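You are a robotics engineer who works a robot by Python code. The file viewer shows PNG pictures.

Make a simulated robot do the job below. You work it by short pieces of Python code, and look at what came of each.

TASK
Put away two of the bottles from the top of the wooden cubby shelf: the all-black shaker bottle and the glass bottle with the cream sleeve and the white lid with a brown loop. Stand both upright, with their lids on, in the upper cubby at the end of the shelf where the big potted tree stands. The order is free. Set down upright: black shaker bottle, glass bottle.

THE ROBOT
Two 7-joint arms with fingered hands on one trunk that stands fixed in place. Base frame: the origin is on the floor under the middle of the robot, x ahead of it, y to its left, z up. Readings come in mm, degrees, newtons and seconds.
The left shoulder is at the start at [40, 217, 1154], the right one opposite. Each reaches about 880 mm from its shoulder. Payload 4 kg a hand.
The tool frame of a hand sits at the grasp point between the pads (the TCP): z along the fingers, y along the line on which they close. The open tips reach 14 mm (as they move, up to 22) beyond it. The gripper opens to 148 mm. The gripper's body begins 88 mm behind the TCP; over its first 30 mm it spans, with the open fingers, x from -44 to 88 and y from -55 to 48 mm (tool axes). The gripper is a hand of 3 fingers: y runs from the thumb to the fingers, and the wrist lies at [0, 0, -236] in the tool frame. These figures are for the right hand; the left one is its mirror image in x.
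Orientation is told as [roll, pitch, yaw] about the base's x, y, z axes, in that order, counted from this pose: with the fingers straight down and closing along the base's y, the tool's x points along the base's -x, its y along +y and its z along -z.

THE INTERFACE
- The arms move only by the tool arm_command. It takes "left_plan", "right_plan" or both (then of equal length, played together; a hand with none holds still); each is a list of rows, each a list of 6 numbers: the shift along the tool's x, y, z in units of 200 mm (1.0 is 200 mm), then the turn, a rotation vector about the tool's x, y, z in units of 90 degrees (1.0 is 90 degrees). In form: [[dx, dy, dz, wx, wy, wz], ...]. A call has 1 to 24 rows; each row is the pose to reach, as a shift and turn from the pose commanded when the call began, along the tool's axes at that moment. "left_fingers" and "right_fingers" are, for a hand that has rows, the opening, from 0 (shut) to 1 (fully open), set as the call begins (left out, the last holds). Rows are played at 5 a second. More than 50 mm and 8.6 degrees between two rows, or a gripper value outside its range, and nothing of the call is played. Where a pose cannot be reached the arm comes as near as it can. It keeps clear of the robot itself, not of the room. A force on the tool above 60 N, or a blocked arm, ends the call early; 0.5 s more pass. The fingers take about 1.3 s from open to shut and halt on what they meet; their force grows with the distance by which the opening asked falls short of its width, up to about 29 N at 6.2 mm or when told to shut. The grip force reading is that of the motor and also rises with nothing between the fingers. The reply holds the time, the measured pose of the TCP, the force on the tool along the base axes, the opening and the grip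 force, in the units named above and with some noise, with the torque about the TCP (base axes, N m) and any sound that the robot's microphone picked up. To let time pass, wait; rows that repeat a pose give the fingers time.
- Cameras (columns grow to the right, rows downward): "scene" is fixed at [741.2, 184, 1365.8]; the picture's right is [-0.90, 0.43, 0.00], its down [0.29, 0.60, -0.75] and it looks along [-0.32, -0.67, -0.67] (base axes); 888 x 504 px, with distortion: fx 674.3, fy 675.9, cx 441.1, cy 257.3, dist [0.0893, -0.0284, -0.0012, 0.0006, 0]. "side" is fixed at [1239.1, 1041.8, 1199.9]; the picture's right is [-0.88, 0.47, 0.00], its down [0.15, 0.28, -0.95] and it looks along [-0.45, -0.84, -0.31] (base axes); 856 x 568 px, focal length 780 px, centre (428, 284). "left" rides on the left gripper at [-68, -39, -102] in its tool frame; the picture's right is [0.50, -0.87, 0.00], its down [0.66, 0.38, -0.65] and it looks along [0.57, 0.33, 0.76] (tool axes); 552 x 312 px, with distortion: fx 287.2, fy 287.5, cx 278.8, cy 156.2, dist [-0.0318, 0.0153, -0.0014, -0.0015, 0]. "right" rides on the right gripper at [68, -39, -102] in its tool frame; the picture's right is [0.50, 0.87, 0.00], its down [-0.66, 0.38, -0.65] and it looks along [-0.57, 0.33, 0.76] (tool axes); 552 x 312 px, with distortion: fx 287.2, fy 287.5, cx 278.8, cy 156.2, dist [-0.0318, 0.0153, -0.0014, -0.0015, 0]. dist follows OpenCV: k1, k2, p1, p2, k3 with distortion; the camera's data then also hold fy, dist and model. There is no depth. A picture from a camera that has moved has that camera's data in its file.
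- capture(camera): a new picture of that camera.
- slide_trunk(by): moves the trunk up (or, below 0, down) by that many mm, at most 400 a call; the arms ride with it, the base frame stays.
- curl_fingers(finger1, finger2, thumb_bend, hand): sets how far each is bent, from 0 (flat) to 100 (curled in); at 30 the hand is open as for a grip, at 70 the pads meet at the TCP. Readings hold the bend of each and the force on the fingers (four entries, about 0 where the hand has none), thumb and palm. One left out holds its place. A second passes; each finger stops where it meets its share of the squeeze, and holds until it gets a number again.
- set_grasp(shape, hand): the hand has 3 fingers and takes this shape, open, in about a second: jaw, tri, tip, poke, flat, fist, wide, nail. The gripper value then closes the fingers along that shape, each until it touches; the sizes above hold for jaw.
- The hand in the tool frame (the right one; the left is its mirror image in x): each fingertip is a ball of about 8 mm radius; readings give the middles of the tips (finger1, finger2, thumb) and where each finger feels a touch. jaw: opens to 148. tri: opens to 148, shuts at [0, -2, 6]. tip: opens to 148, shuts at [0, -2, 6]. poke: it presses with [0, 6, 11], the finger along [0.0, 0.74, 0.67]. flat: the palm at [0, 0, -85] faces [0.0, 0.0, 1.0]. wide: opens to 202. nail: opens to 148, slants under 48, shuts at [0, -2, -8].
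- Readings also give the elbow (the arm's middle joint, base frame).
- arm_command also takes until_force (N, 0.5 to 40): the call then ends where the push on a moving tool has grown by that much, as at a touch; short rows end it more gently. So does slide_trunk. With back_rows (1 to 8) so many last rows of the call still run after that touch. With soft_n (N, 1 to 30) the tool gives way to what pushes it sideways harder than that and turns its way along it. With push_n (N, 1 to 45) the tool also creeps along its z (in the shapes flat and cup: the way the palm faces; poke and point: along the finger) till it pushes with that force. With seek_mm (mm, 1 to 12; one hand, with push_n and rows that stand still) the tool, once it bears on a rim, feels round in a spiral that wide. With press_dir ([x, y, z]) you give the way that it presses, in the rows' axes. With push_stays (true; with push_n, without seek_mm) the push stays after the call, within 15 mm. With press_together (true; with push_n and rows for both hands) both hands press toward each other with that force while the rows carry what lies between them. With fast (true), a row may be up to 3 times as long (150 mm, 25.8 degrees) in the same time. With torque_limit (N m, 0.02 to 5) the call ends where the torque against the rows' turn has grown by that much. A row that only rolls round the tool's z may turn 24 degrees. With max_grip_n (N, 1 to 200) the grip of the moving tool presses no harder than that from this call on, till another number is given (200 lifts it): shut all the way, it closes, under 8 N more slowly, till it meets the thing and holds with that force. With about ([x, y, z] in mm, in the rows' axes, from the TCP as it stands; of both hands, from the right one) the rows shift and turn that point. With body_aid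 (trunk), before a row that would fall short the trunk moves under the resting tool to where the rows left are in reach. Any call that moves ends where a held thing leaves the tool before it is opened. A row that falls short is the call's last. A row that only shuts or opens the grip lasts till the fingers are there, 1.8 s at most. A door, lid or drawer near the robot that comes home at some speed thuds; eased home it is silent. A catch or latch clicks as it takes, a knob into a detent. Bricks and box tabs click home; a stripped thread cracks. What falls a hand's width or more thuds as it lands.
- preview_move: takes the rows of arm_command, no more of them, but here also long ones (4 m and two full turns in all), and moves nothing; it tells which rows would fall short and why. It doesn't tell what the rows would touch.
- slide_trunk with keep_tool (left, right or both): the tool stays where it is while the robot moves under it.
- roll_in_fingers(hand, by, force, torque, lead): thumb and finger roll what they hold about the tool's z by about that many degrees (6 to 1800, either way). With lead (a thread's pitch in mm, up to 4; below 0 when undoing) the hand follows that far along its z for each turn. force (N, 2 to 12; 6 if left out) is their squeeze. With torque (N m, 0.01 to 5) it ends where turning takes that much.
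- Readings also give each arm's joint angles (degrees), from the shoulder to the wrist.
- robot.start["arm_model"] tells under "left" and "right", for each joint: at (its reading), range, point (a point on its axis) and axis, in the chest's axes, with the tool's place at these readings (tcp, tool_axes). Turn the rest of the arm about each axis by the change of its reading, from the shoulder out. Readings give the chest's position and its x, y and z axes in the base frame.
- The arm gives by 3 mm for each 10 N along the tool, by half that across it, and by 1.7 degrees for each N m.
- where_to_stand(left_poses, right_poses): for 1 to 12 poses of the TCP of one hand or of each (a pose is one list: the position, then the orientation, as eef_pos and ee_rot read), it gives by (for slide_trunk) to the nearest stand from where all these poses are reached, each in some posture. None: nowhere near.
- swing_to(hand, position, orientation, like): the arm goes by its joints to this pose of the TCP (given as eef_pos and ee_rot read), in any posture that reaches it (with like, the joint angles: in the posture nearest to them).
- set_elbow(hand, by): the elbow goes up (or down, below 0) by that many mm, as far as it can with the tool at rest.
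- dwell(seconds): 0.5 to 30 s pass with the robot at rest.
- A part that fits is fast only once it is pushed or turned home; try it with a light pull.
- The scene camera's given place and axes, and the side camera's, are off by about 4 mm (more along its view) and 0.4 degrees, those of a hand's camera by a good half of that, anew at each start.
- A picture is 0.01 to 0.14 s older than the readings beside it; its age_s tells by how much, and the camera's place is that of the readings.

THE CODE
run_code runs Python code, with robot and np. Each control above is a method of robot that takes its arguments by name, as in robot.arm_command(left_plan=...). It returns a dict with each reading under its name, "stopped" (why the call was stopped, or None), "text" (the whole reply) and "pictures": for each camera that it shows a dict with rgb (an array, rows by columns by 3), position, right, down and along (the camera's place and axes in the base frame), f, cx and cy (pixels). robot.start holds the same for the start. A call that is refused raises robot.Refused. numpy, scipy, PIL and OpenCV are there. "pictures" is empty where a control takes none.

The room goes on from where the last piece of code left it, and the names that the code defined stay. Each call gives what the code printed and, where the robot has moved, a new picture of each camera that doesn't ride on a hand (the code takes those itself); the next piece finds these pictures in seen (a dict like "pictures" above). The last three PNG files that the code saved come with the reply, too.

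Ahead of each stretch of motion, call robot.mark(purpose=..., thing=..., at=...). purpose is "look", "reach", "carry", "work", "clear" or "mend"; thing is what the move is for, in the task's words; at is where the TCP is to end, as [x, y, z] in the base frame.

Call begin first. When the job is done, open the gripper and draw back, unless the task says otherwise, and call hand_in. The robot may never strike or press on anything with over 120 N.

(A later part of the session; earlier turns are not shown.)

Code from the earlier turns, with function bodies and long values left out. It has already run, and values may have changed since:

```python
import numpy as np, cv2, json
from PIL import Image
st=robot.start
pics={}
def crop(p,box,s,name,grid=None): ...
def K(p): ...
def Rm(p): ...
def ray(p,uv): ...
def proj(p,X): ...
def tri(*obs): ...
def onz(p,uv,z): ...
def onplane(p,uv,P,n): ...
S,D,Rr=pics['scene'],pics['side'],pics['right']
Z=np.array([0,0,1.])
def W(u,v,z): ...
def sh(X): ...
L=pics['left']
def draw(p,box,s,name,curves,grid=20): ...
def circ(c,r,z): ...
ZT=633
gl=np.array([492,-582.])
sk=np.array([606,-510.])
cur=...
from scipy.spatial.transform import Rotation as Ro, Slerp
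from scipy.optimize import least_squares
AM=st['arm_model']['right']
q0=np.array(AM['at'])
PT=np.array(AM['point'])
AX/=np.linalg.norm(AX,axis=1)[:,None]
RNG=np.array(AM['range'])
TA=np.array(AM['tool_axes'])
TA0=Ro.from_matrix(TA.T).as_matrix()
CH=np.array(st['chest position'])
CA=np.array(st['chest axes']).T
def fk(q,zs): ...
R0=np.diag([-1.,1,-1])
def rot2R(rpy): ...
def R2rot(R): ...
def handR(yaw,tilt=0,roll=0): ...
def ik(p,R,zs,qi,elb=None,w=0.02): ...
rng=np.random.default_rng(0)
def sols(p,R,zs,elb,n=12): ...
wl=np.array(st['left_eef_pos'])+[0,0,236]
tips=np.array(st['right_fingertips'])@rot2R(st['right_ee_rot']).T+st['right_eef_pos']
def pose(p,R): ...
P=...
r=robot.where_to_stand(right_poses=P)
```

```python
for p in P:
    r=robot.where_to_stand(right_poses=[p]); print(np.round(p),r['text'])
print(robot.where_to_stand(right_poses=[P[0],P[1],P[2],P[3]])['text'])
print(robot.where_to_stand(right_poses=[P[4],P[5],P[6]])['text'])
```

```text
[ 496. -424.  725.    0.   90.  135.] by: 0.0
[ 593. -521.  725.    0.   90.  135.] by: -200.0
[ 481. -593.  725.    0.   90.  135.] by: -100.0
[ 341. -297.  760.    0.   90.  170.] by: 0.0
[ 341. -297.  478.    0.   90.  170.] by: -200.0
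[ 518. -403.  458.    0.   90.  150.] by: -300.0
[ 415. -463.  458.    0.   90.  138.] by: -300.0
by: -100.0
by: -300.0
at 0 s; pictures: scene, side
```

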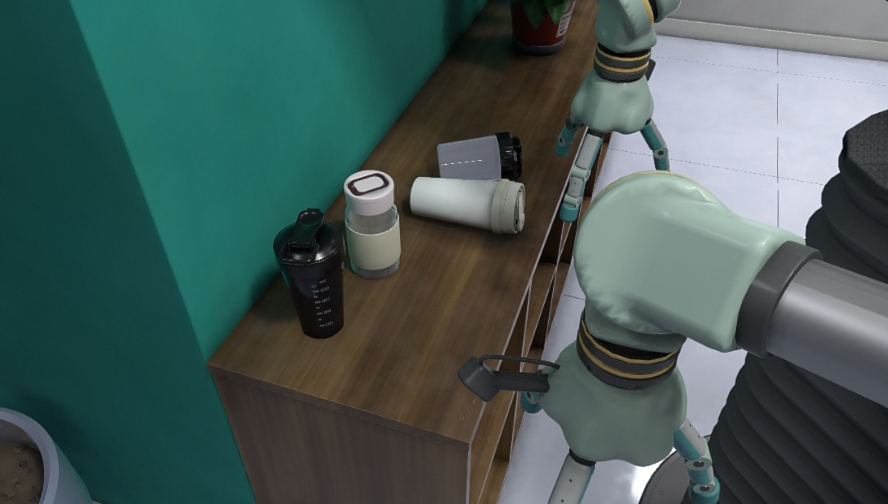

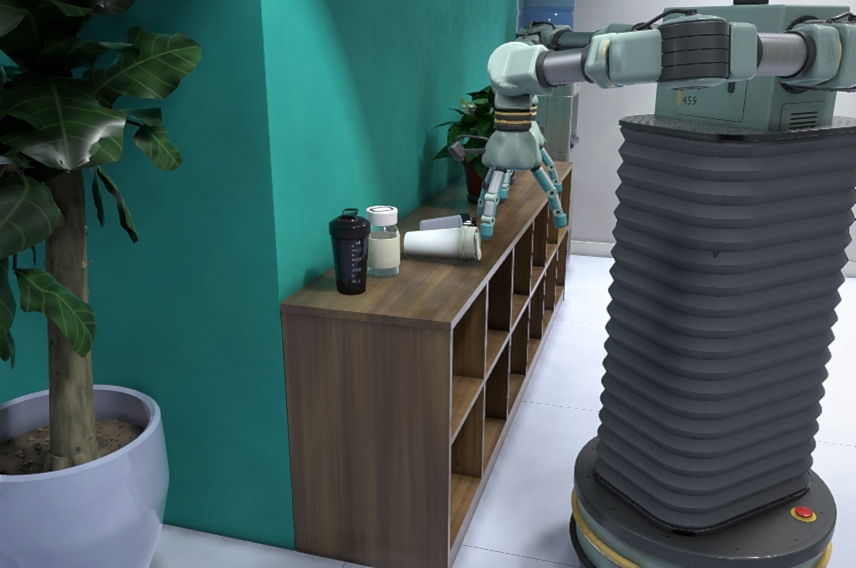

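```python
def rows_from(p0,Rc,poses):
    out=[]
    for p,R in poses:
        d=Rc.T@(np.array(p)-p0)/200; w=Ro.from_matrix(Rc.T@R).as_rotvec()/(np.pi/2)
        out.append([float(x) for x in np.concatenate([d,w])])
    return out
p0=np.array(st['right_eef_pos']);Rc=rot2R(st['right_ee_rot'])
for dz in (150,200,250):
    up=np.array([0,0,dz])
    route=[(W(145,130,725),handR(-45)),(W(145,267,725),handR(-45)),(W(145,150,755),handR(-35)),(W(165,-70,755),handR(-10)),(W(165,-70,478),handR(-10)),(W(115,130,458),handR(-30))]
    route=[(p+up,R) for p,R in route]
    try:
        r=robot.preview_move(right_plan=rows_from(p0,Rc,route)); print(dz,r['text'])
    except Exception as e: print(e)
```

```text
150 right hand would fall short: row 1, 2, 4 (row 1: joint 3, 6 at its end (1 is at the shoulder); short by 60.0 mm and 36.0 degrees; another posture of the arm reaches the last pose; with body_aid the robot looks for a place from which the rows are in reach)
right fingertips at the last pose, as now bent (base frame): [[501.0, -442.0, 681.0], [501.0, -442.0, 539.0], [562.0, -335.0, 610.0]]
200 right hand would fall short: row 1, 2, 4, 5 (row 1: joint 3, 6 at its end (1 is at the shoulder); short by 64.0 mm and 37.0 degrees; another posture of the arm reaches the last pose; with body_aid the robot looks for a place from which the rows are in reach)
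right fingertips at the last pose, as now bent (base frame): [[501.0, -442.0, 731.0], [501.0, -442.0, 589.0], [563.0, -335.0, 660.0]]
250 right hand would fall short: row 1, 2, 3, 4, 5, 6 (row 1: joint 3, 6 at its end (1 is at the shoulder); short by 72.0 mm and 39.0 degrees; another posture of the arm reaches the last pose; with body_aid the robot looks for a place from which the rows are in reach)
right fingertips at the last pose, as now bent (base frame): [[501.0, -442.0, 781.0], [501.0, -442.0, 639.0], [562.0, -335.0, 710.0]]
at 0 s; pictures: scene, side
```

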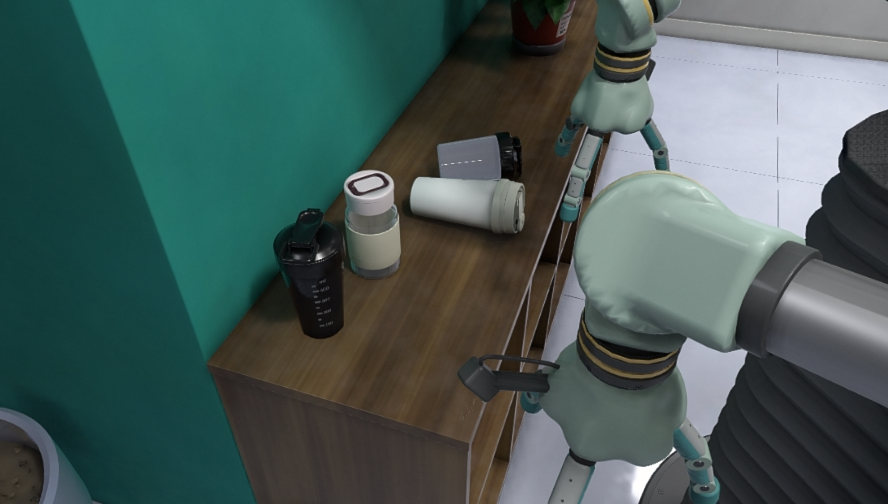

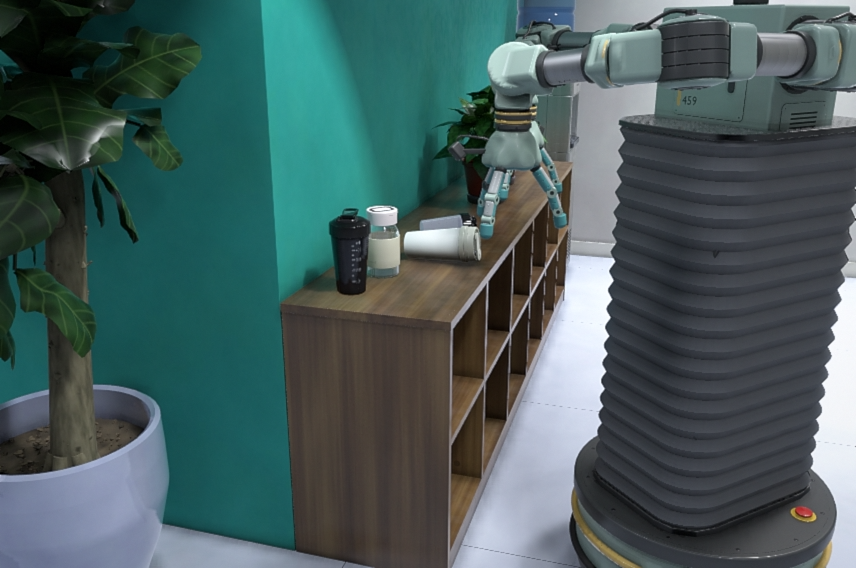

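```python
def elb_at(p,R,zs,psi):
    w=p-236*R[:,2]; s=np.array([40.2,-217.5,zs]); d=np.linalg.norm(w-s); a=(w-s)/d
    L1,L2=366.4,279.0; x=(L1**2-L2**2+d*d)/(2*d); h=np.sqrt(max(L1**2-x*x,1))
    out=np.array([0,-1.,0]); out-=a*(out@a); out/=np.linalg.norm(out); up=np.cross(out,a)
    return s+a*x+h*(np.cos(np.radians(psi))*out+np.sin(np.radians(psi))*up)
route=[('pre',W(145,130,725),handR(-45)),('shaker',W(145,267,725),handR(-45)),('glass',W(275,238,725),handR(-45)),('gpre',W(260,100,725),handR(-40)),('mid',W(150,80,755),handR(-30)),('outhi',W(165,-70,755),handR(-10)),('outmid',W(165,-70,600),handR(-10)),('outlo',W(165,-70,478),handR(-10)),('in1',W(115,130,458),handR(-30)),('in2',W(230,100,458),handR(-42))]
for zs in (984,):
  for nm,p,R in route:
    for psi in (0,-30,-55):
        e=elb_at(p,R,zs,psi); s=''
        for qi in ([20,40,-40,100,80,100,-20],[20,40,-40,100,-20,-100,-130]):
            q,err=ik(p,R,zs,np.array(qi,float),e); s+=f' {q.round(0)} e{err:.0f} d{np.linalg.norm(fk(q,zs)[2][3]-e):.0f}|'
        print(nm,psi,'elb',e.round(0),'v%.0f'%sh(e)[1],s)
```

```text
pre 0 elb [ 219. -494.  824.] v-17  [ 48.  54. -90. 118.  86. 151. -44.] e0 d1| [  48.   54.  -90.  118.   31. -151.  -99.] e0 d1|
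pre -30 elb [ 138. -461.  728.] v-98  [ 16.  45. -45. 118.  93. 118. -44.] e0 d1| [  16.   45.  -45.  118.   -8. -118. -144.] e0 d1|
pre -55 elb [  91. -388.  664.] v-183  [  4.  29. -21. 118.  97.  92. -46.] e0 d1| [   4.   29.  -21.  118.  -28.  -92. -171.] e0 d1|
shaker 0 elb [ 230. -503.  856.] v-2  [ 56.  56. -90.  94. 122. 108.  -9.] e0 d0| [  56.   56.  -90.   94.   11. -108. -120.] e0 d0|
shaker -30 elb [ 179. -477.  765.] v-58  [ 27.  48. -44.  94. 115.  91. -22.] e0 d1| [  27.   48.  -44.   94.  -11.  -91. -148.] e0 d1|
shaker -55 elb [ 156. -418.  700.] v-116  [ 17.  35. -17.  94. 113.  73. -32.] e0 d1| [  17.   35.  -17.   94.  -26.  -73. -171.] e0 d1|
glass 0 elb [ 136. -559.  893.] v-29  [ 46.  74. -90. 108. 116. 108.  -0.] e0 d0| [  46.   74.  -90.  108.    5. -108. -111.] e0 d0|
glass -30 elb [  66. -532.  797.] v-98  [ -1.  61. -24. 108. 115.  87. -14.] e0 d1| [  -1.   61.  -24.  108.  -14.  -87. -142.] e0 d1|
glass -55 elb [  39. -472.  720.] v-160  [ -7.  44.  -1. 108. 118.  69. -25.] e0 d1| [  -7.   44.   -1.  108.  -24.  -69. -167.] e0 d1|
gpre 0 elb [ 119. -555.  865.] v-44  [ 34.  72. -90. 131.  83. 141. -27.] e0 d1| [  34.   72.  -90.  131.   12. -141.  -98.] e0 d1|
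gpre -30 elb [  15. -521.  781.] v-142  [-15.  58. -26. 131.  95. 106. -27.] e0 d1| [ -15.   58.  -26.  131.  -18. -106. -140.] e0 d1|
gpre -55 elb [ -41. -448.  711.] v-233  [-23.  40.  -5. 131. 104.  80. -31.] e0 d1| [ -23.   40.   -5.  131.  -30.  -80. -166.] e0 d1|
mid 0 elb [ 173. -528.  841.] v-26  [ 43.  63. -90. 134.  88. 135. -36.] e0 d1| [  43.   63.  -90.  134.    9. -135. -115.] e0 d1|
mid -30 elb [  79. -492.  744.] v-118  [  3.  52. -38. 134. 100. 103. -39.] e0 d1| [   3.   52.  -38.  134.  -16. -103. -155.] e0 d1|
mid -55 elb [  25. -414.  675.] v-210  [ -8.  34. -14. 134. 110.  79. -46.] e0 d1| [  -6.   40.  -21.  134.  -23.  -87. -172.] e0 d42|
outhi 0 elb [  94. -531.  802.] v-79  [ 14.  63. -87. 144.  65. 119. -32.] e21 d8| [  15.   63.  -89.  144.  -34. -120. -131.] e21 d4|
outhi -30 elb [ -38. -494.  756.] v-198  [-24.  52. -38. 144.  82.  82. -23.] e21 d3| [ -23.   53.  -40.  144.  -50.  -83. -155.] e21 d8|
outhi -55 elb [-119. -413.  719.] v-313  [-37.  34. -14. 144.  97.  53. -23.] e21 d2| [ -36.   36.  -17.  144.  -55.  -56. -172.] e21 d17|
outmid 0 elb [  83. -493.  746.] v-114  [ 10.  53. -90. 117.  65. 116. -13.] e0 d1| [  10.   53.  -90.  117.  -38. -116. -116.] e0 d1|
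outmid -30 elb [ -40. -459.  721.] v-225  [-21.  45. -45. 117.  71.  79.  -1.] e0 d1| [ -21.   45.  -45.  117.  -64.  -79. -136.] e0 d1|
outmid -55 elb [-117. -387.  700.] v-331  [-34.  29. -21. 117.  71.  51.   9.] e0 d1| [ -34.   29.  -21.  117.  -82.  -51. -145.] e0 d1|
outlo 0 elb [  80. -434.  691.] v-158  [  8.  41. -90.  87.  66. 112.   7.] e0 d1| [   8.   41.  -90.   87.  -41. -112. -100.] e0 d1|
outlo -30 elb [ -16. -408.  676.] v-244  [-14.  35. -52.  87.  60.  82.  19.] e0 d1| [ -14.   35.  -52.   87.  -74.  -82. -114.] e0 d1|
outlo -55 elb [ -77. -352.  664.] v-327  [-25.  24. -27.  87.  48.  59.  33.] e0 d1| [ -25.   24.  -27.   87. -100.  -59. -115.] e0 d1|
in1 0 elb [ 192. -378.  692.] v-118  [ 27.  31. -90.  56.  99.  98.  24.] e0 d1| [ 27.  31. -90.  56. -21. -98. -96.] e0 d1|
in1 -30 elb [ 139. -362.  662.] v-167  [ 14.  27. -56.  56.  83.  80.  24.] e0 d1| [  14.   27.  -56.   56.  -52.  -80. -111.] e0 d1|
in1 -55 elb [ 106. -326.  640.] v-215  [  7.  20. -30.  56.  67.  64.  28.] e0 d1| [   7.   20.  -30.   56.  -78.  -64. -117.] e0 d1|
in2 0 elb [ 149. -417.  697.] v-121  [ 21.  38. -90.  67.  96. 118.  15.] e0 d1| [  21.   38.  -90.   67.   -5. -118.  -86.] e0 d1|
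in2 -30 elb [  80. -398.  667.] v-183  [  4.  33. -54.  67.  83.  96.  15.] e0 d1| [   4.   33.  -54.   67.  -38.  -96. -106.] e0 d1|
in2 -55 elb [  38. -354.  644.] v-244  [ -5.  24. -27.  67.  72.  77.  19.] e0 d1| [  -5.   24.  -27.   67.  -65.  -77. -118.] e0 d1|
at 0 s; pictures: none, as the robot has not moved
```

```python
HP=np.array([[71,41,6],[-71,41,6],[0,-82,6],[88,-50,-102],[0,0,-100],[0,0,-236]],float)
Lp=np.array(st['left_eef_pos']);LR=rot2R(st['left_ee_rot'])
LH=(HP*[-1,1,1])@LR.T+Lp
DZ=140
for qi in ([20,40,-40,100,80,100,-20],[20,40,-40,100,-20,-100,-130]):
    p,R=W(145,130,725+DZ),handR(-45)
    q1,e=ik(p,R,CH[2],np.array(qi,float),elb_at(p,R,CH[2],-32)); print(q1.round(0),e)
    for t in np.linspace(0,1,11):
        P_,R_,pts=fk(q0+(q1-q0)*t,CH[2]); H=HP@R_.T+P_
        a=np.array(st['right_eef_pos']); d=(p-a)/np.linalg.norm(p-a)
        print('%.1f'%t,P_.round(0),sh(P_).round(0),'off %.0f'%np.linalg.norm(np.cross(P_-a,d)),'minz %.0f'%H[:,2].min(),'left %.0f'%np.linalg.norm(H[:,None]-LH[None],axis=2).min(),'elb',pts[3].round(0),'wr',pts[5].round(0))
```

```text
[ 14.  43. -44. 113.  92. 113. -38.] 0.0002982811390326379
0.0 [ 246. -378.  860.] [289. -80. 860.] off 3 minz 853 left 318 elb [  67. -583. 1159.] wr [ 246. -377. 1095.]
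0.1 [ 273. -297.  853.] [ 213. -118.  853.] off 83 minz 818 left 245 elb [  71. -582. 1127.] wr [ 256. -380. 1073.]
0.2 [ 315. -232.  873.] [ 137. -134.  873.] off 156 minz 814 left 180 elb [  75. -578. 1096.] wr [ 267. -379. 1050.]
0.3 [ 366. -191.  910.] [  72. -127.  910.] off 211 minz 836 left 143 elb [  80. -571. 1065.] wr [ 276. -376. 1026.]
0.4 [ 420. -181.  953.] [ 27. -97. 953.] off 243 minz 874 left 149 elb [  85. -561. 1034.] wr [ 286. -369. 1001.]
0.5 [ 469. -200.  990.] [  6. -48. 990.] off 250 minz 915 left 104 elb [  91. -548. 1005.] wr [ 295. -359.  976.]
0.6 [ 507. -243. 1011.] [   9.    9. 1011.] off 233 minz 948 left 114 elb [  98. -533.  978.] wr [ 303. -346.  952.]
0.7 [ 530. -298. 1009.] [  32.   65. 1009.] off 194 minz 928 left 158 elb [ 105. -516.  951.] wr [ 311. -329.  928.]
0.8 [ 536. -355.  982.] [ 68. 109. 982.] off 139 minz 905 left 206 elb [ 112. -496.  927.] wr [ 318. -308.  905.]
0.9 [ 524. -400.  932.] [108. 133. 932.] off 72 minz 871 left 226 elb [ 120. -474.  905.] wr [ 324. -284.  884.]
1.0 [ 496. -424.  865.] [145. 130. 865.] off 0 minz 794 left 239 elb [ 127. -450.  885.] wr [ 330. -258.  865.]
[  14.   43.  -44.  113.  -13. -113. -144.] 0.00026948181530539266
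0.0 [ 246. -378.  860.] [289. -80. 860.] off 3 minz 853 left 318 elb [  67. -583. 1159.] wr [ 246. -377. 1095.]
0.1 [ 289. -399.  841.] [273. -35. 841.] off 22 minz 822 left 305 elb [  71. -582. 1127.] wr [ 256. -380. 1073.]
0.2 [ 329. -418.  826.] [259.   8. 826.] off 42 minz 798 left 301 elb [  75. -578. 1096.] wr [ 267. -379. 1050.]
0.3 [ 366. -436.  816.] [246.  46. 816.] off 57 minz 785 left 307 elb [  80. -571. 1065.] wr [ 276. -376. 1026.]
0.4 [ 398. -451.  810.] [233.  79. 810.] off 68 minz 780 left 319 elb [  85. -561. 1034.] wr [ 286. -369. 1001.]
0.5 [ 426. -462.  809.] [221. 107. 809.] off 73 minz 763 left 336 elb [  91. -548. 1005.] wr [ 295. -359.  976.]
0.6 [ 449. -468.  812.] [209. 127. 812.] off 72 minz 751 left 338 elb [  98. -533.  978.] wr [ 303. -346.  952.]
0.7 [ 468. -467.  820.] [195. 140. 820.] off 65 minz 746 left 317 elb [ 105. -516.  951.] wr [ 311. -329.  928.]
0.8 [ 482. -461.  831.] [181. 145. 831.] off 51 minz 752 left 295 elb [ 112. -496.  927.] wr [ 318. -308.  905.]
0.9 [ 492. -446.  846.] [164. 142. 846.] off 29 minz 768 left 273 elb [ 120. -474.  905.] wr [ 325. -284.  884.]
1.0 [ 496. -424.  865.] [145. 130. 865.] off 0 minz 794 left 239 elb [ 127. -449.  885.] wr [ 330. -258.  865.]
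at 0 s; pictures: none, as the robot has not moved
```

```python
p,R=W(143,120,882),handR(-45,0.0)
q1,e=ik(p,R,CH[2],np.array([20,40,-40,100,-20,-100,-130.]),elb_at(p,R,CH[2],-28)); print(q1.round(0),e)
rot=[0.0,90.0,135.0]; print(np.abs(rot2R(rot)-R).max())
robot.mark(purpose='reach',thing='black shaker bottle',at=[float(x) for x in W(143,120,740)])
r=robot.swing_to(hand='right',position=[float(x) for x in p],orientation=rot,like=[float(x) for x in q1])
print(r['text'])
last=r
A1=robot.capture(camera='right')['pictures']['right']
crop(A1,(0,0,552,312),2,'r1.png',50)
```

```text
[  17.   45.  -49.  117.   -7. -121. -140.] 0.0003095488169560647
2.220446049250313e-16
time_s: 4.2
left_eef_pos: [521.2, -13.5, 893.2]
left_ee_rot: [0.1, 0.2, 0.2]
left_force: [-0.8, -0.2, -0.6]
left_torque: [0.0, -0.01, 0.02]
left_width: 148.1
left_grip_force: 0.0
left_shape: jaw
left_bend: [30.0, 30.0, 30.0]
left_finger forces: [0.0, 0.0, 0.1, 0.1, 0.1, 0.2]
left_fingertips: [[-70.9, 40.7, 6.1], [71.1, 40.6, 6.0], [-0.1, -82.1, 6.2]]
left_joint angles: [92.7, 8.5, -98.7, 81.2, -116.4, 98.8, -47.9]
left_elbow: [405.4, 241.6, 1167.7]
right_eef_pos: [489.8, -416.0, 882.7]
right_ee_rot: [-50.5, 89.7, 84.6]
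right_force: [-0.6, 0.4, 0.1]
right_torque: [0.02, 0.04, 0.01]
right_width: 147.8
right_grip_force: 0.0
right_shape: jaw
right_bend: [30.0, 30.0, 30.0]
right_finger forces: [0.0, 0.0, 0.0, 0.0, 0.0, 0.0]
right_fingertips: [[70.6, 41.3, 5.8], [-71.2, 40.3, 6.5], [0.4, -82.2, 5.2]]
right_joint angles: [15.9, 44.6, -47.4, 118.1, -7.9, -120.6, -141.2]
right_elbow: [135.2, -459.1, 893.9]
trunk travel left (down, up): [-325.0, 181.0]
chest position: [3.9, -0.9, 1153.5]
chest axes: [[1.0, 0.0, -0.0041], [0.0, 1.0, 0.0013], [0.0041, -0.0013, 1.0]]
at 4 s; pictures: scene, side, r1.png
```

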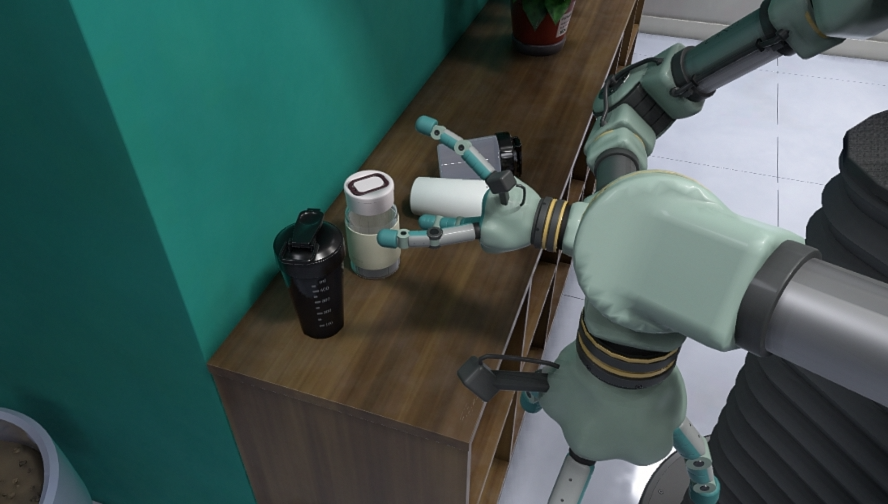

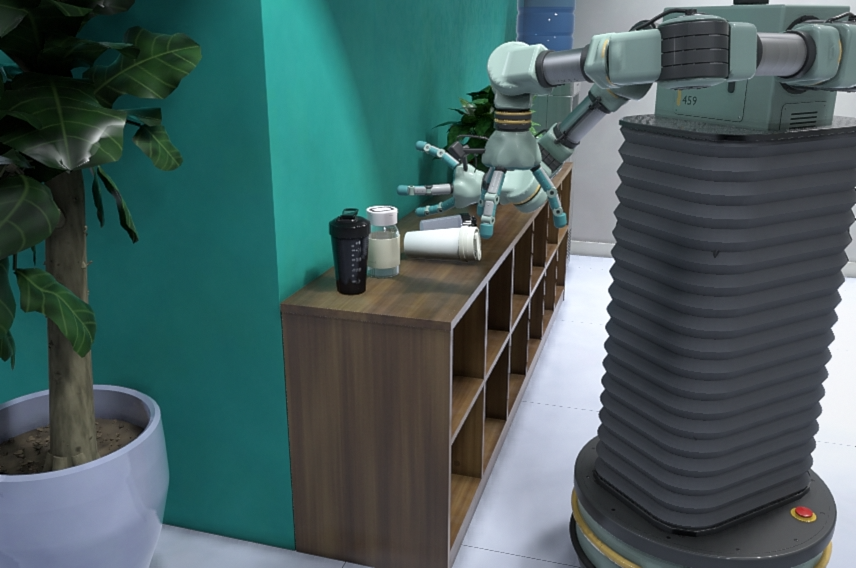

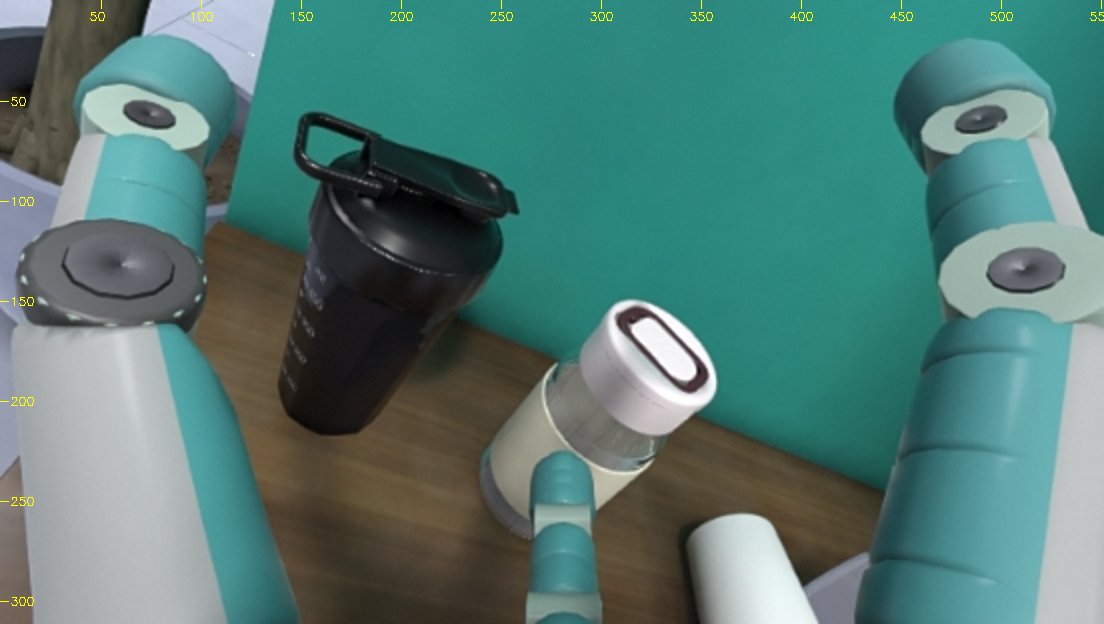

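```python
from scipy.interpolate import CubicSpline, PchipInterpolator
def cur(r): return np.array(r['right_eef_pos']),rot2R(r['right_ee_rot'])
p0,Rc=cur(last)
def U5(u,v,z,yaw,tilt=0,roll=0): return (W(u,v,z),handR(yaw,tilt,roll))
for dz in (130,142,160):
    up=np.array([0,0,dz])
    route=[U5(143,120,740,-45),U5(143,266,726,-45),U5(143,200,748,-42),U5(150,80,750,-30),U5(160,-20,748,-16),U5(165,-70,735,-10),U5(165,-70,600,-10),U5(165,-70,478,-10),U5(140,30,475,-18),U5(125,115,458,-25),
      U5(150,30,460,-20),U5(165,-70,478,-10),U5(200,-70,735,-15),U5(260,60,740,-32),U5(275,238,726,-42),U5(250,60,748,-30),U5(210,-70,735,-17),U5(210,-70,478,-17),U5(230,95,458,-42),U5(220,-50,470,-22)]
    route=[(p+up,R) for p,R in route]
    try:
        r=robot.preview_move(right_plan=rows_from(p0,Rc,route)); print(dz,r['text'])
    except Exception as e: print(e)
```

```text
130 every row is in reach
right fingertips at the last pose, as now bent (base frame): [[307.0, -391.0, 670.0], [307.0, -392.0, 528.0], [353.0, -278.0, 599.0]]
142 every row is in reach
right fingertips at the last pose, as now bent (base frame): [[307.0, -391.0, 682.0], [307.0, -392.0, 540.0], [353.0, -278.0, 611.0]]
160 right hand would fall short: row 13, 17 (row 13: joint 4 at its end (1 is at the shoulder); short by 5.0 mm and 0.0 degrees; another posture of the arm reaches the last pose; with body_aid the robot looks for a place from which the rows are in reach)
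right fingertips at the last pose, as now bent (base frame): [[307.0, -391.0, 700.0], [307.0, -392.0, 558.0], [353.0, -277.0, 629.0]]
at 4 s; pictures: scene, side
```

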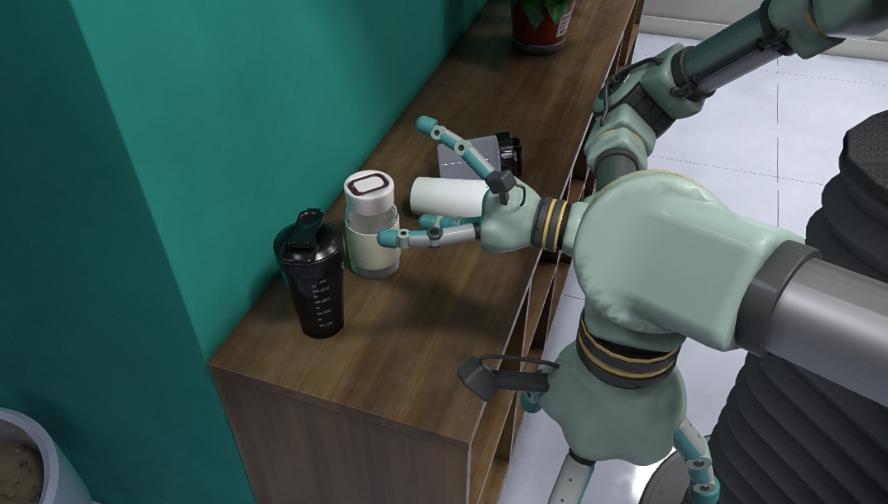

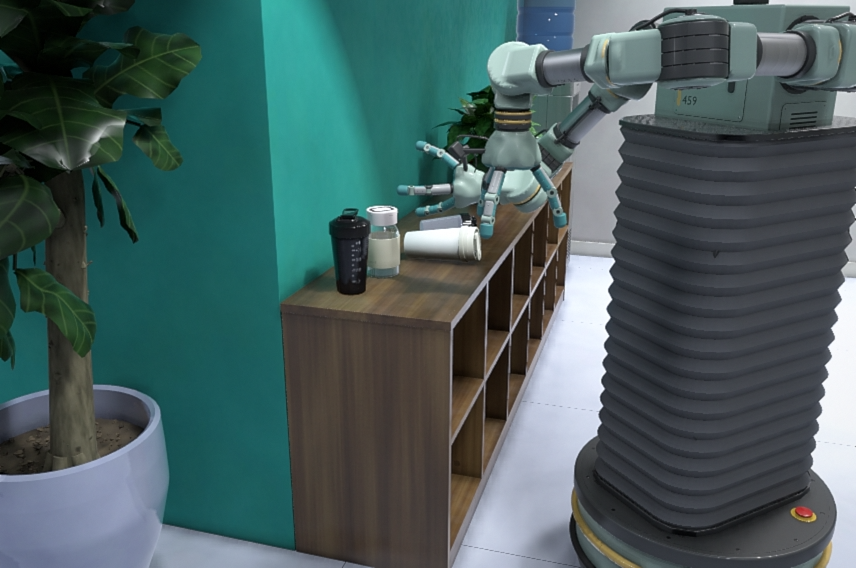

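```python
r=robot.slide_trunk(by=-138); last=r
def show(r):
    p,R=cur(r); print('t',r['time_s'],'stopped',r['stopped'],'uvz',sh(p),'yaw %.1f tilt %.1f'%(np.degrees(np.arctan2(R[1,2],R[0,2])),-np.degrees(np.arcsin(R[2,2]))),'roll %.1f'%(-np.degrees(np.arcsin(R[2,1]))))
    for k in ['force','torque','width','grip_force','bend','finger forces','fingertips','joint angles']: print(' ',k,r['right_'+k])
    print('  elbow',r['right_elbow'],sh(r['right_elbow']),'chest',r['chest position'])
show(r)
A2=robot.capture(camera='right')['pictures']['right']
crop(A2,(0,0,552,312),2,'r2.png',50)
crop(A2,(120,0,460,220),4,'r2b.png',20)
crop(A1,(90,40,380,290),4,'r1b.png',20)
```

```text
t 6.5 stopped None uvz [144.  119.9 745.7] yaw -45.0 tilt 0.1 roll 0.2
  force [-0.1, 0.1, -1.3]
  torque [-0.03, -0.01, 0.03]
  width 147.8
  grip_force 0.0
  bend [30.0, 30.0, 30.0]
  finger forces [0.0, 0.0, 0.0, 0.1, 0.0, 0.0]
  fingertips [[70.6, 41.3, 5.8], [-71.2, 40.3, 6.5], [0.4, -82.2, 5.2]]
  joint angles [16.0, 44.6, -47.5, 117.8, -8.0, -120.5, -141.1]
  elbow [135.6, -456.8, 758.5] [ 423.  -102.2  758.5] chest [4.6, -2.2, 1017.8]
at 7 s; pictures: scene, side, r2.png, r2b.png, r1b.png
```

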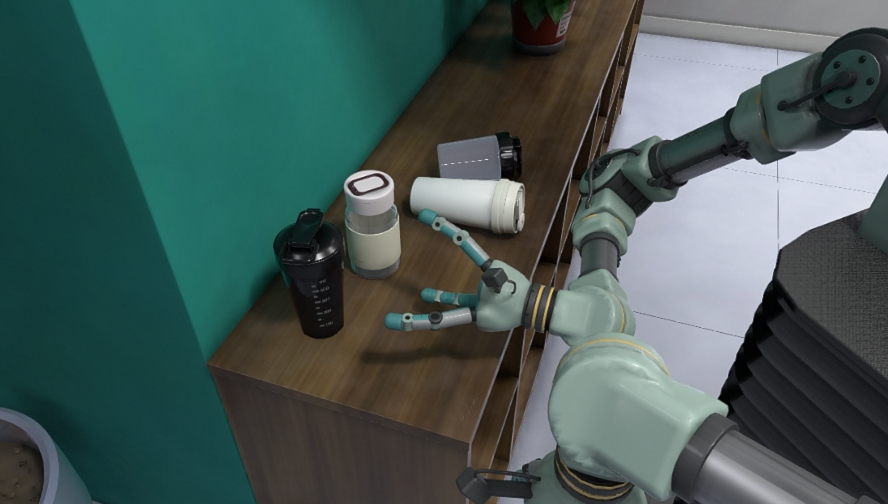

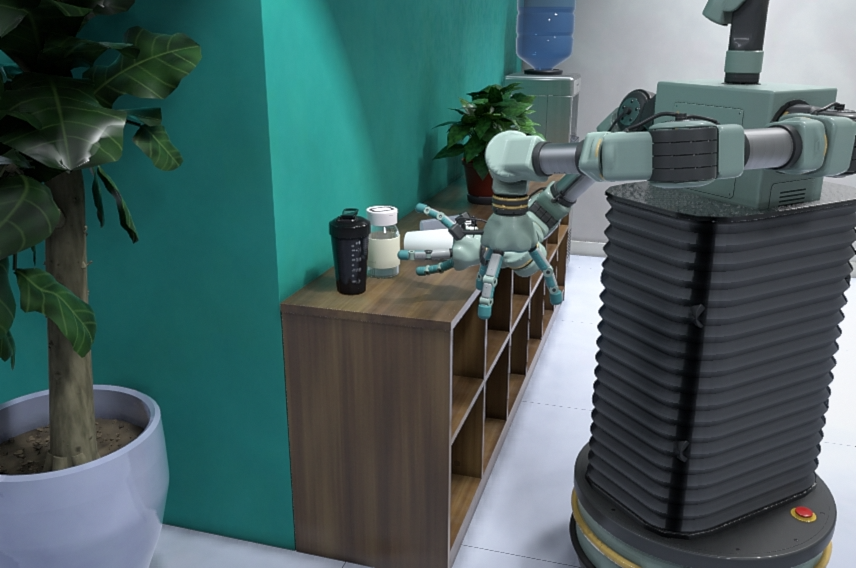

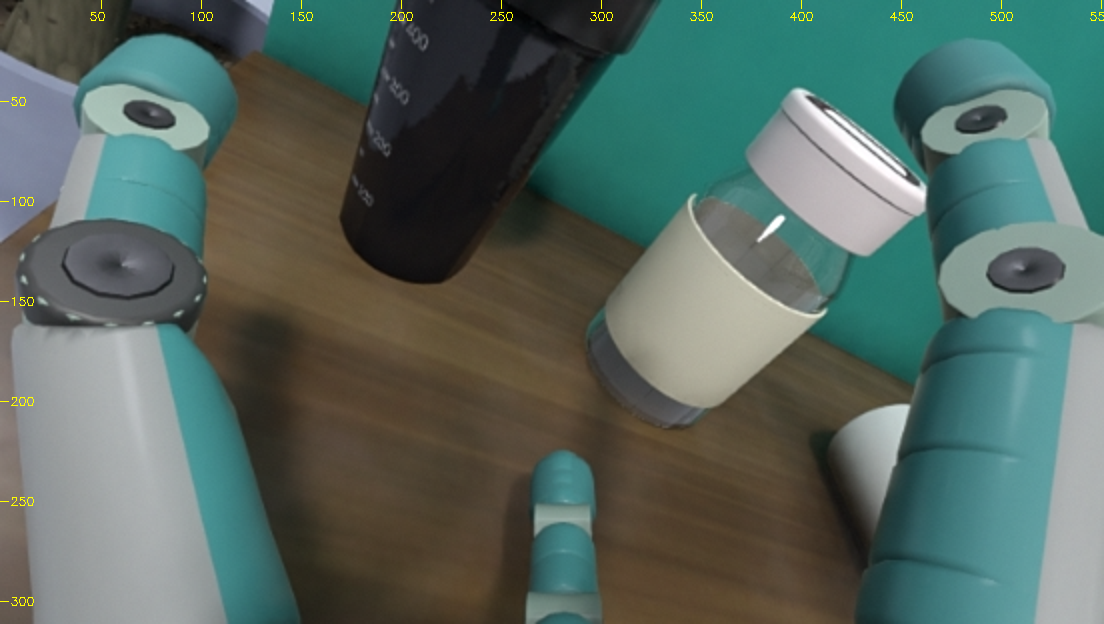

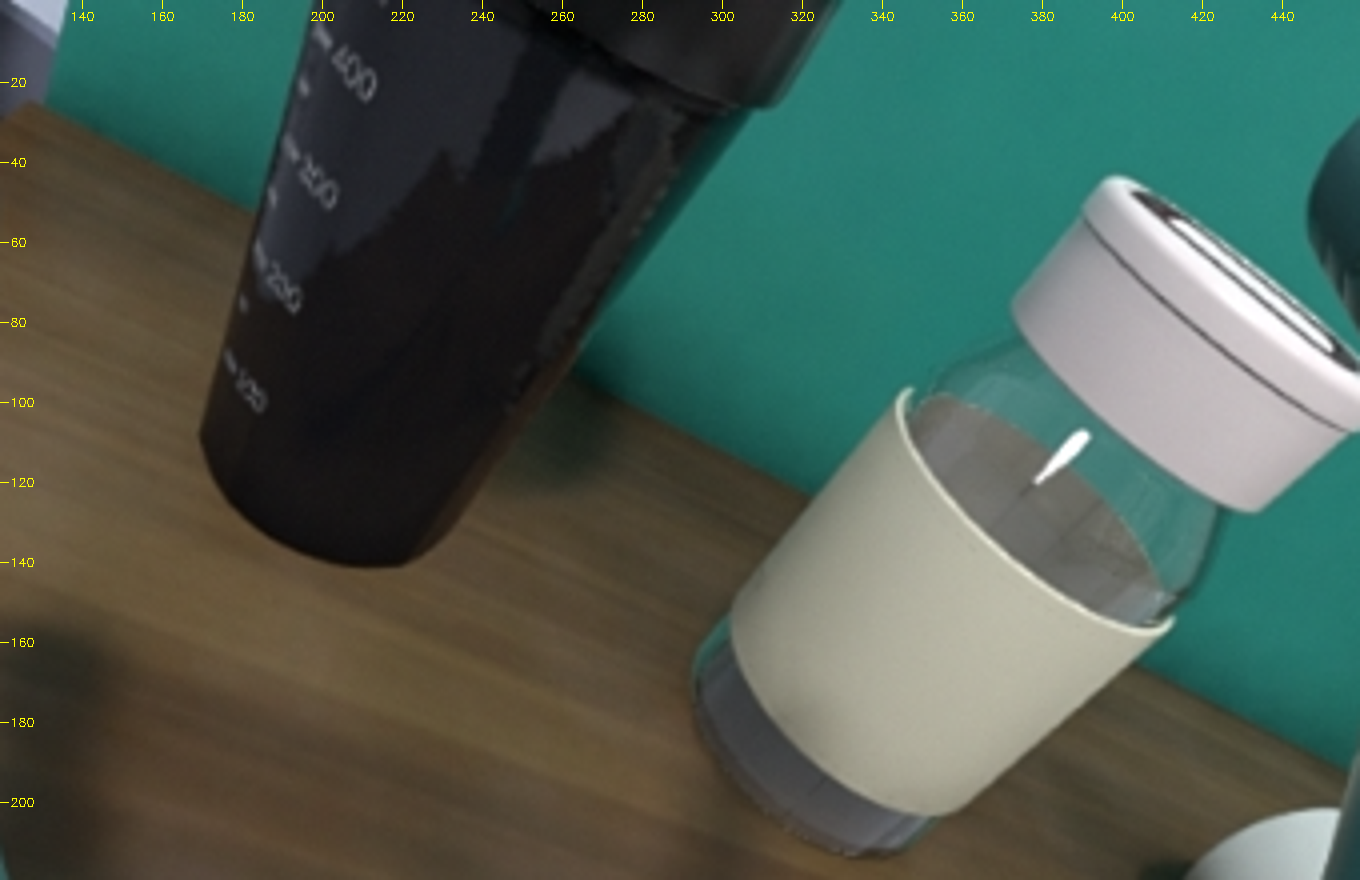

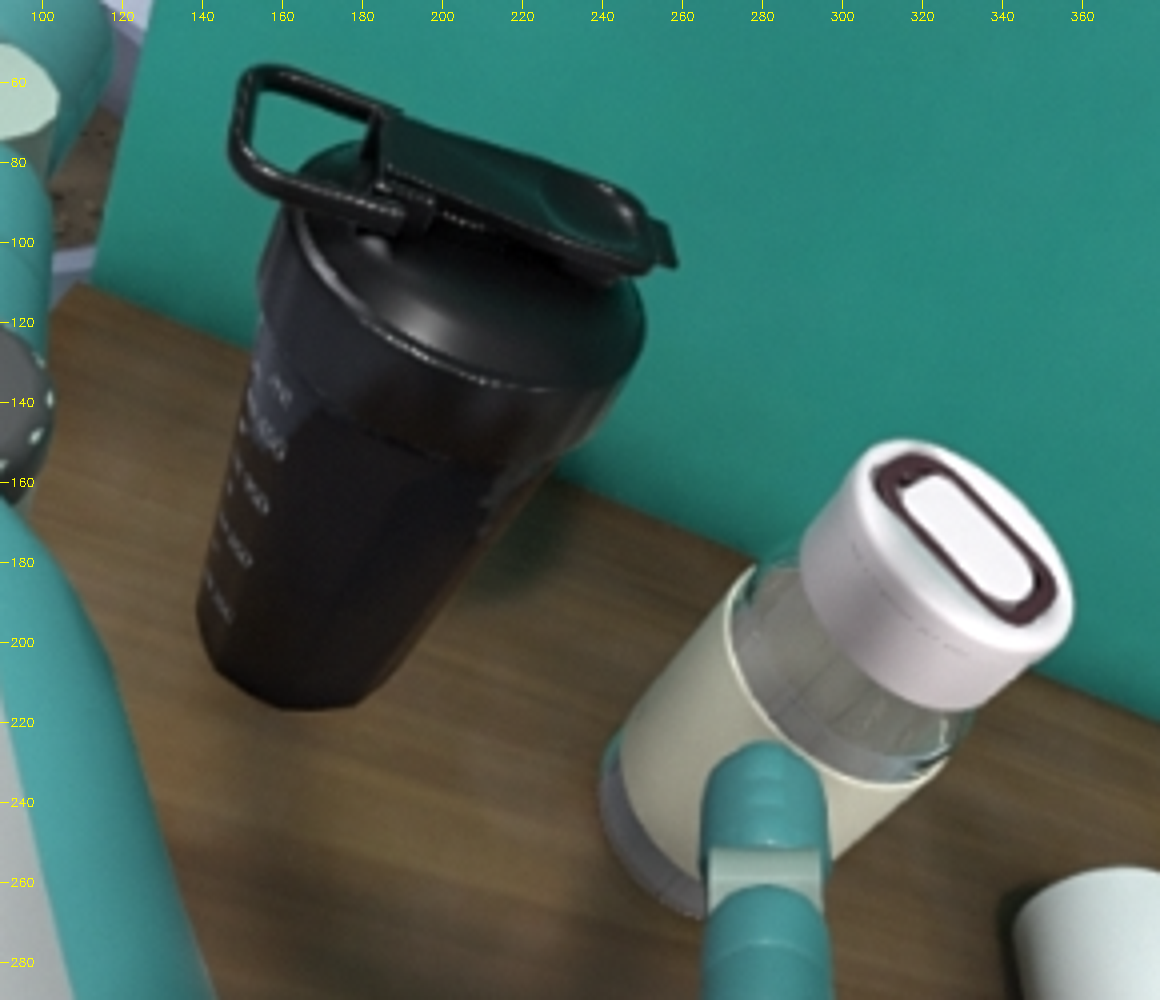

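```python
def c2(pts,o,s=4): return [(x/s+o[0]-0.5,y/s+o[1]-0.5) for x,y in pts]
o2=(120,0);o1=(90,40)
X,e=tri((A2,(126.5,25)),(A1,(109,110))); print('back corner',X,sh(X),e)
X,e=tri((A2,(126.5,25)),(A1,(109,110)),(S,(207.3,364.3))); print('back corner',X,sh(X),e)
def res_circ(cam,uv,c,r,z):
    o,d=ray(cam,uv); t=np.linspace(0,2*np.pi,720); C=np.stack([c[0]+r*np.cos(t),c[1]+r*np.sin(t),z+0*t],1)
    dist=np.linalg.norm(np.cross(C-o,d),axis=1); k=dist.argmin()
    P_=o+d*(z-o[2])/d[2]; s=np.sign(np.linalg.norm(P_[:2]-c)-r); return s*dist[k]
def res_sil(cam,uv,c,rf):
    o,d=ray(cam,uv); t=((c-o[:2])@d[:2])/(d[:2]@d[:2]); ts=t+np.linspace(-30,30,121); Pn=o+ts[:,None]*d
    return (np.linalg.norm(Pn[:,:2]-c,axis=1)-rf(Pn[:,2])).min()
def fS(x):
    c=x[:2];zt,r0,k,rc,zc0,zc1=x[2:]; e=[]
    rf=lambda z:r0+k*(z-zt)/100
    for cam,o,pts in [(A2,o2,[(305,0),(258,215),(230,320),(201,430),(745,112),(640,262),(575,362),(500,470),(450,535)]),(A1,o1,[(255,340),(225,480),(198,600),(550,465),(470,575),(385,680)])]:
        e+=[res_sil(cam,uv,c,rf) for uv in c2(pts,o)]
    for cam,o,pts in [(A2,o2,[(210,480),(250,528),(320,558),(400,567)]),(A1,o1,[(215,672),(270,706),(350,707)])]:
        e+=[res_circ(cam,uv,c,r0-0.5,zt+1) for uv in c2(pts,o)]
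    for cam,o,pts in [(A2,o2,[(520,10),(600,55),(680,92),(740,106)]),(A1,o1,[(330,410),(400,445),(480,462)])]:
        e+=[res_circ(cam,uv,c,rc,zc0) for uv in c2(pts,o)]
    e+=[res_sil(A2,uv,c,lambda z:rc) for uv in c2([(835,10),(780,100)],o2)]
    e+=[res_sil(A1,uv,c,lambda z:rc) for uv in c2([(262,265),(610,412)],o1)]
    e+=[res_circ(A1,uv,c,rc-0.5,zc1) for uv in c2([(300,235),(340,295),(410,350),(480,380),(550,390)],o1)]
    return np.array(e)
s=least_squares(fS,[607,-506,633,32,7,45,763,785],diff_step=1e-4); xs=s.x; print('shaker',xs,sh([*xs[:2],xs[2]]),'rms',np.sqrt((s.fun**2).mean()))
def fG(x):
    c=x[:2];zb,rs,z0,z1,rl,zl0,zl1=x[2:]; e=[]
    for cam,o,pts in [(A2,o2,[(897,400),(810,500),(733,610),(1170,628),(1060,720),(965,805)]),(A1,o1,[(735,590),(680,660),(625,730),(940,772),(880,825),(838,858)])]:
        e+=[res_sil(cam,uv,c,lambda z:rs) for uv in c2(pts,o)]
    for cam,o,pts,r_,z_ in [(A2,o2,[(905,440),(950,510),(1020,570),(1090,615),(1140,633)],rs,z1),(A1,o1,[(730,660),(760,715),(830,770),(890,784)],rs,z1),(A2,o2,[(735,660),(770,730),(830,785),(900,815)],rs,z0),(A1,o1,[(625,795),(655,845),(695,875)],rs,z0),
        (A2,o2,[(700,730),(750,800),(820,848),(865,856)],rs-4,zb),(A2,o2,[(1020,330),(1080,400),(1160,470),(1230,510)],rl,zl0),(A1,o1,[(803,585),(840,650),(900,697),(950,710)],rl,zl0),(A1,o1,[(900,440),(1000,475),(1060,550),(1072,610)],rl-1,zl1)]:
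        e+=[res_circ(cam,uv,c,r_,z_) for uv in c2(pts,o)]
    e+=[res_sil(A2,uv,c,lambda z:rl) for uv in c2([(1015,298),(1080,215),(1262,508),(1350,432)],o2)]
    return np.array(e)
s=least_squares(fG,[492,-582,635,40,660,730,36,760,795],diff_step=1e-4); xg=s.x; print('glass',xg,sh([*xg[:2],xg[2]]),'rms',np.sqrt((s.fun**2).mean()))
```

```text
back corner [ 771.6 -493.6  634.8] [ -0.7 373.5 634.8] [0.6, 0.6]
back corner [ 771.4 -493.6  635. ] [ -0.6 373.4 635. ] [0.7, 0.5, 0.2]
shaker [ 607.5 -494.6  636.9   31.7    7.7   44.7  767.7  793.4] [116.1 258.2 636.9] rms 0.6741489829093091
glass [ 491.8 -583.3  633.6   40.3  656.6  727.2   34.8  758.6  791.7] [260.6 239.1 633.6] rms 0.7974863647418424
at 7 s; pictures: none, as the robot has not moved
```

```python
def curvesS(x):
    c=x[:2];zt,r0,k,rc,zc0,zc1=x[2:]
    return [(circ(c,r0,zt),(0,255,0)),(circ(c,r0+k*.6,zt+60),(0,255,0)),(circ(c,rc,zc0),(0,255,0)),(circ(c,rc,zc1),(0,255,0))]
def curvesG(x):
    c=x[:2];zb,rs,z0,z1,rl,zl0,zl1=x[2:]
    return [(circ(c,rs-3,zb),(255,0,0)),(circ(c,rs,z0),(255,0,0)),(circ(c,rs,z1),(255,0,0)),(circ(c,rl,zl0),(255,0,0)),(circ(c,rl,zl1),(255,0,0))]
cv=curvesS(xs)+curvesG(xg)
def bright(p,g=0.6):
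    q=dict(p); q['rgb']=(255*(p['rgb']/255.)**g).astype(np.uint8); return q
draw(bright(S),(260,150,420,350),5,'a.png',cv); draw(bright(A1),(120,40,380,290),4,'b.png',cv); draw(bright(A2),(140,0,470,220),4,'c.png',cv)
```

```text
at 7 s; pictures: a.png, b.png, c.png
```

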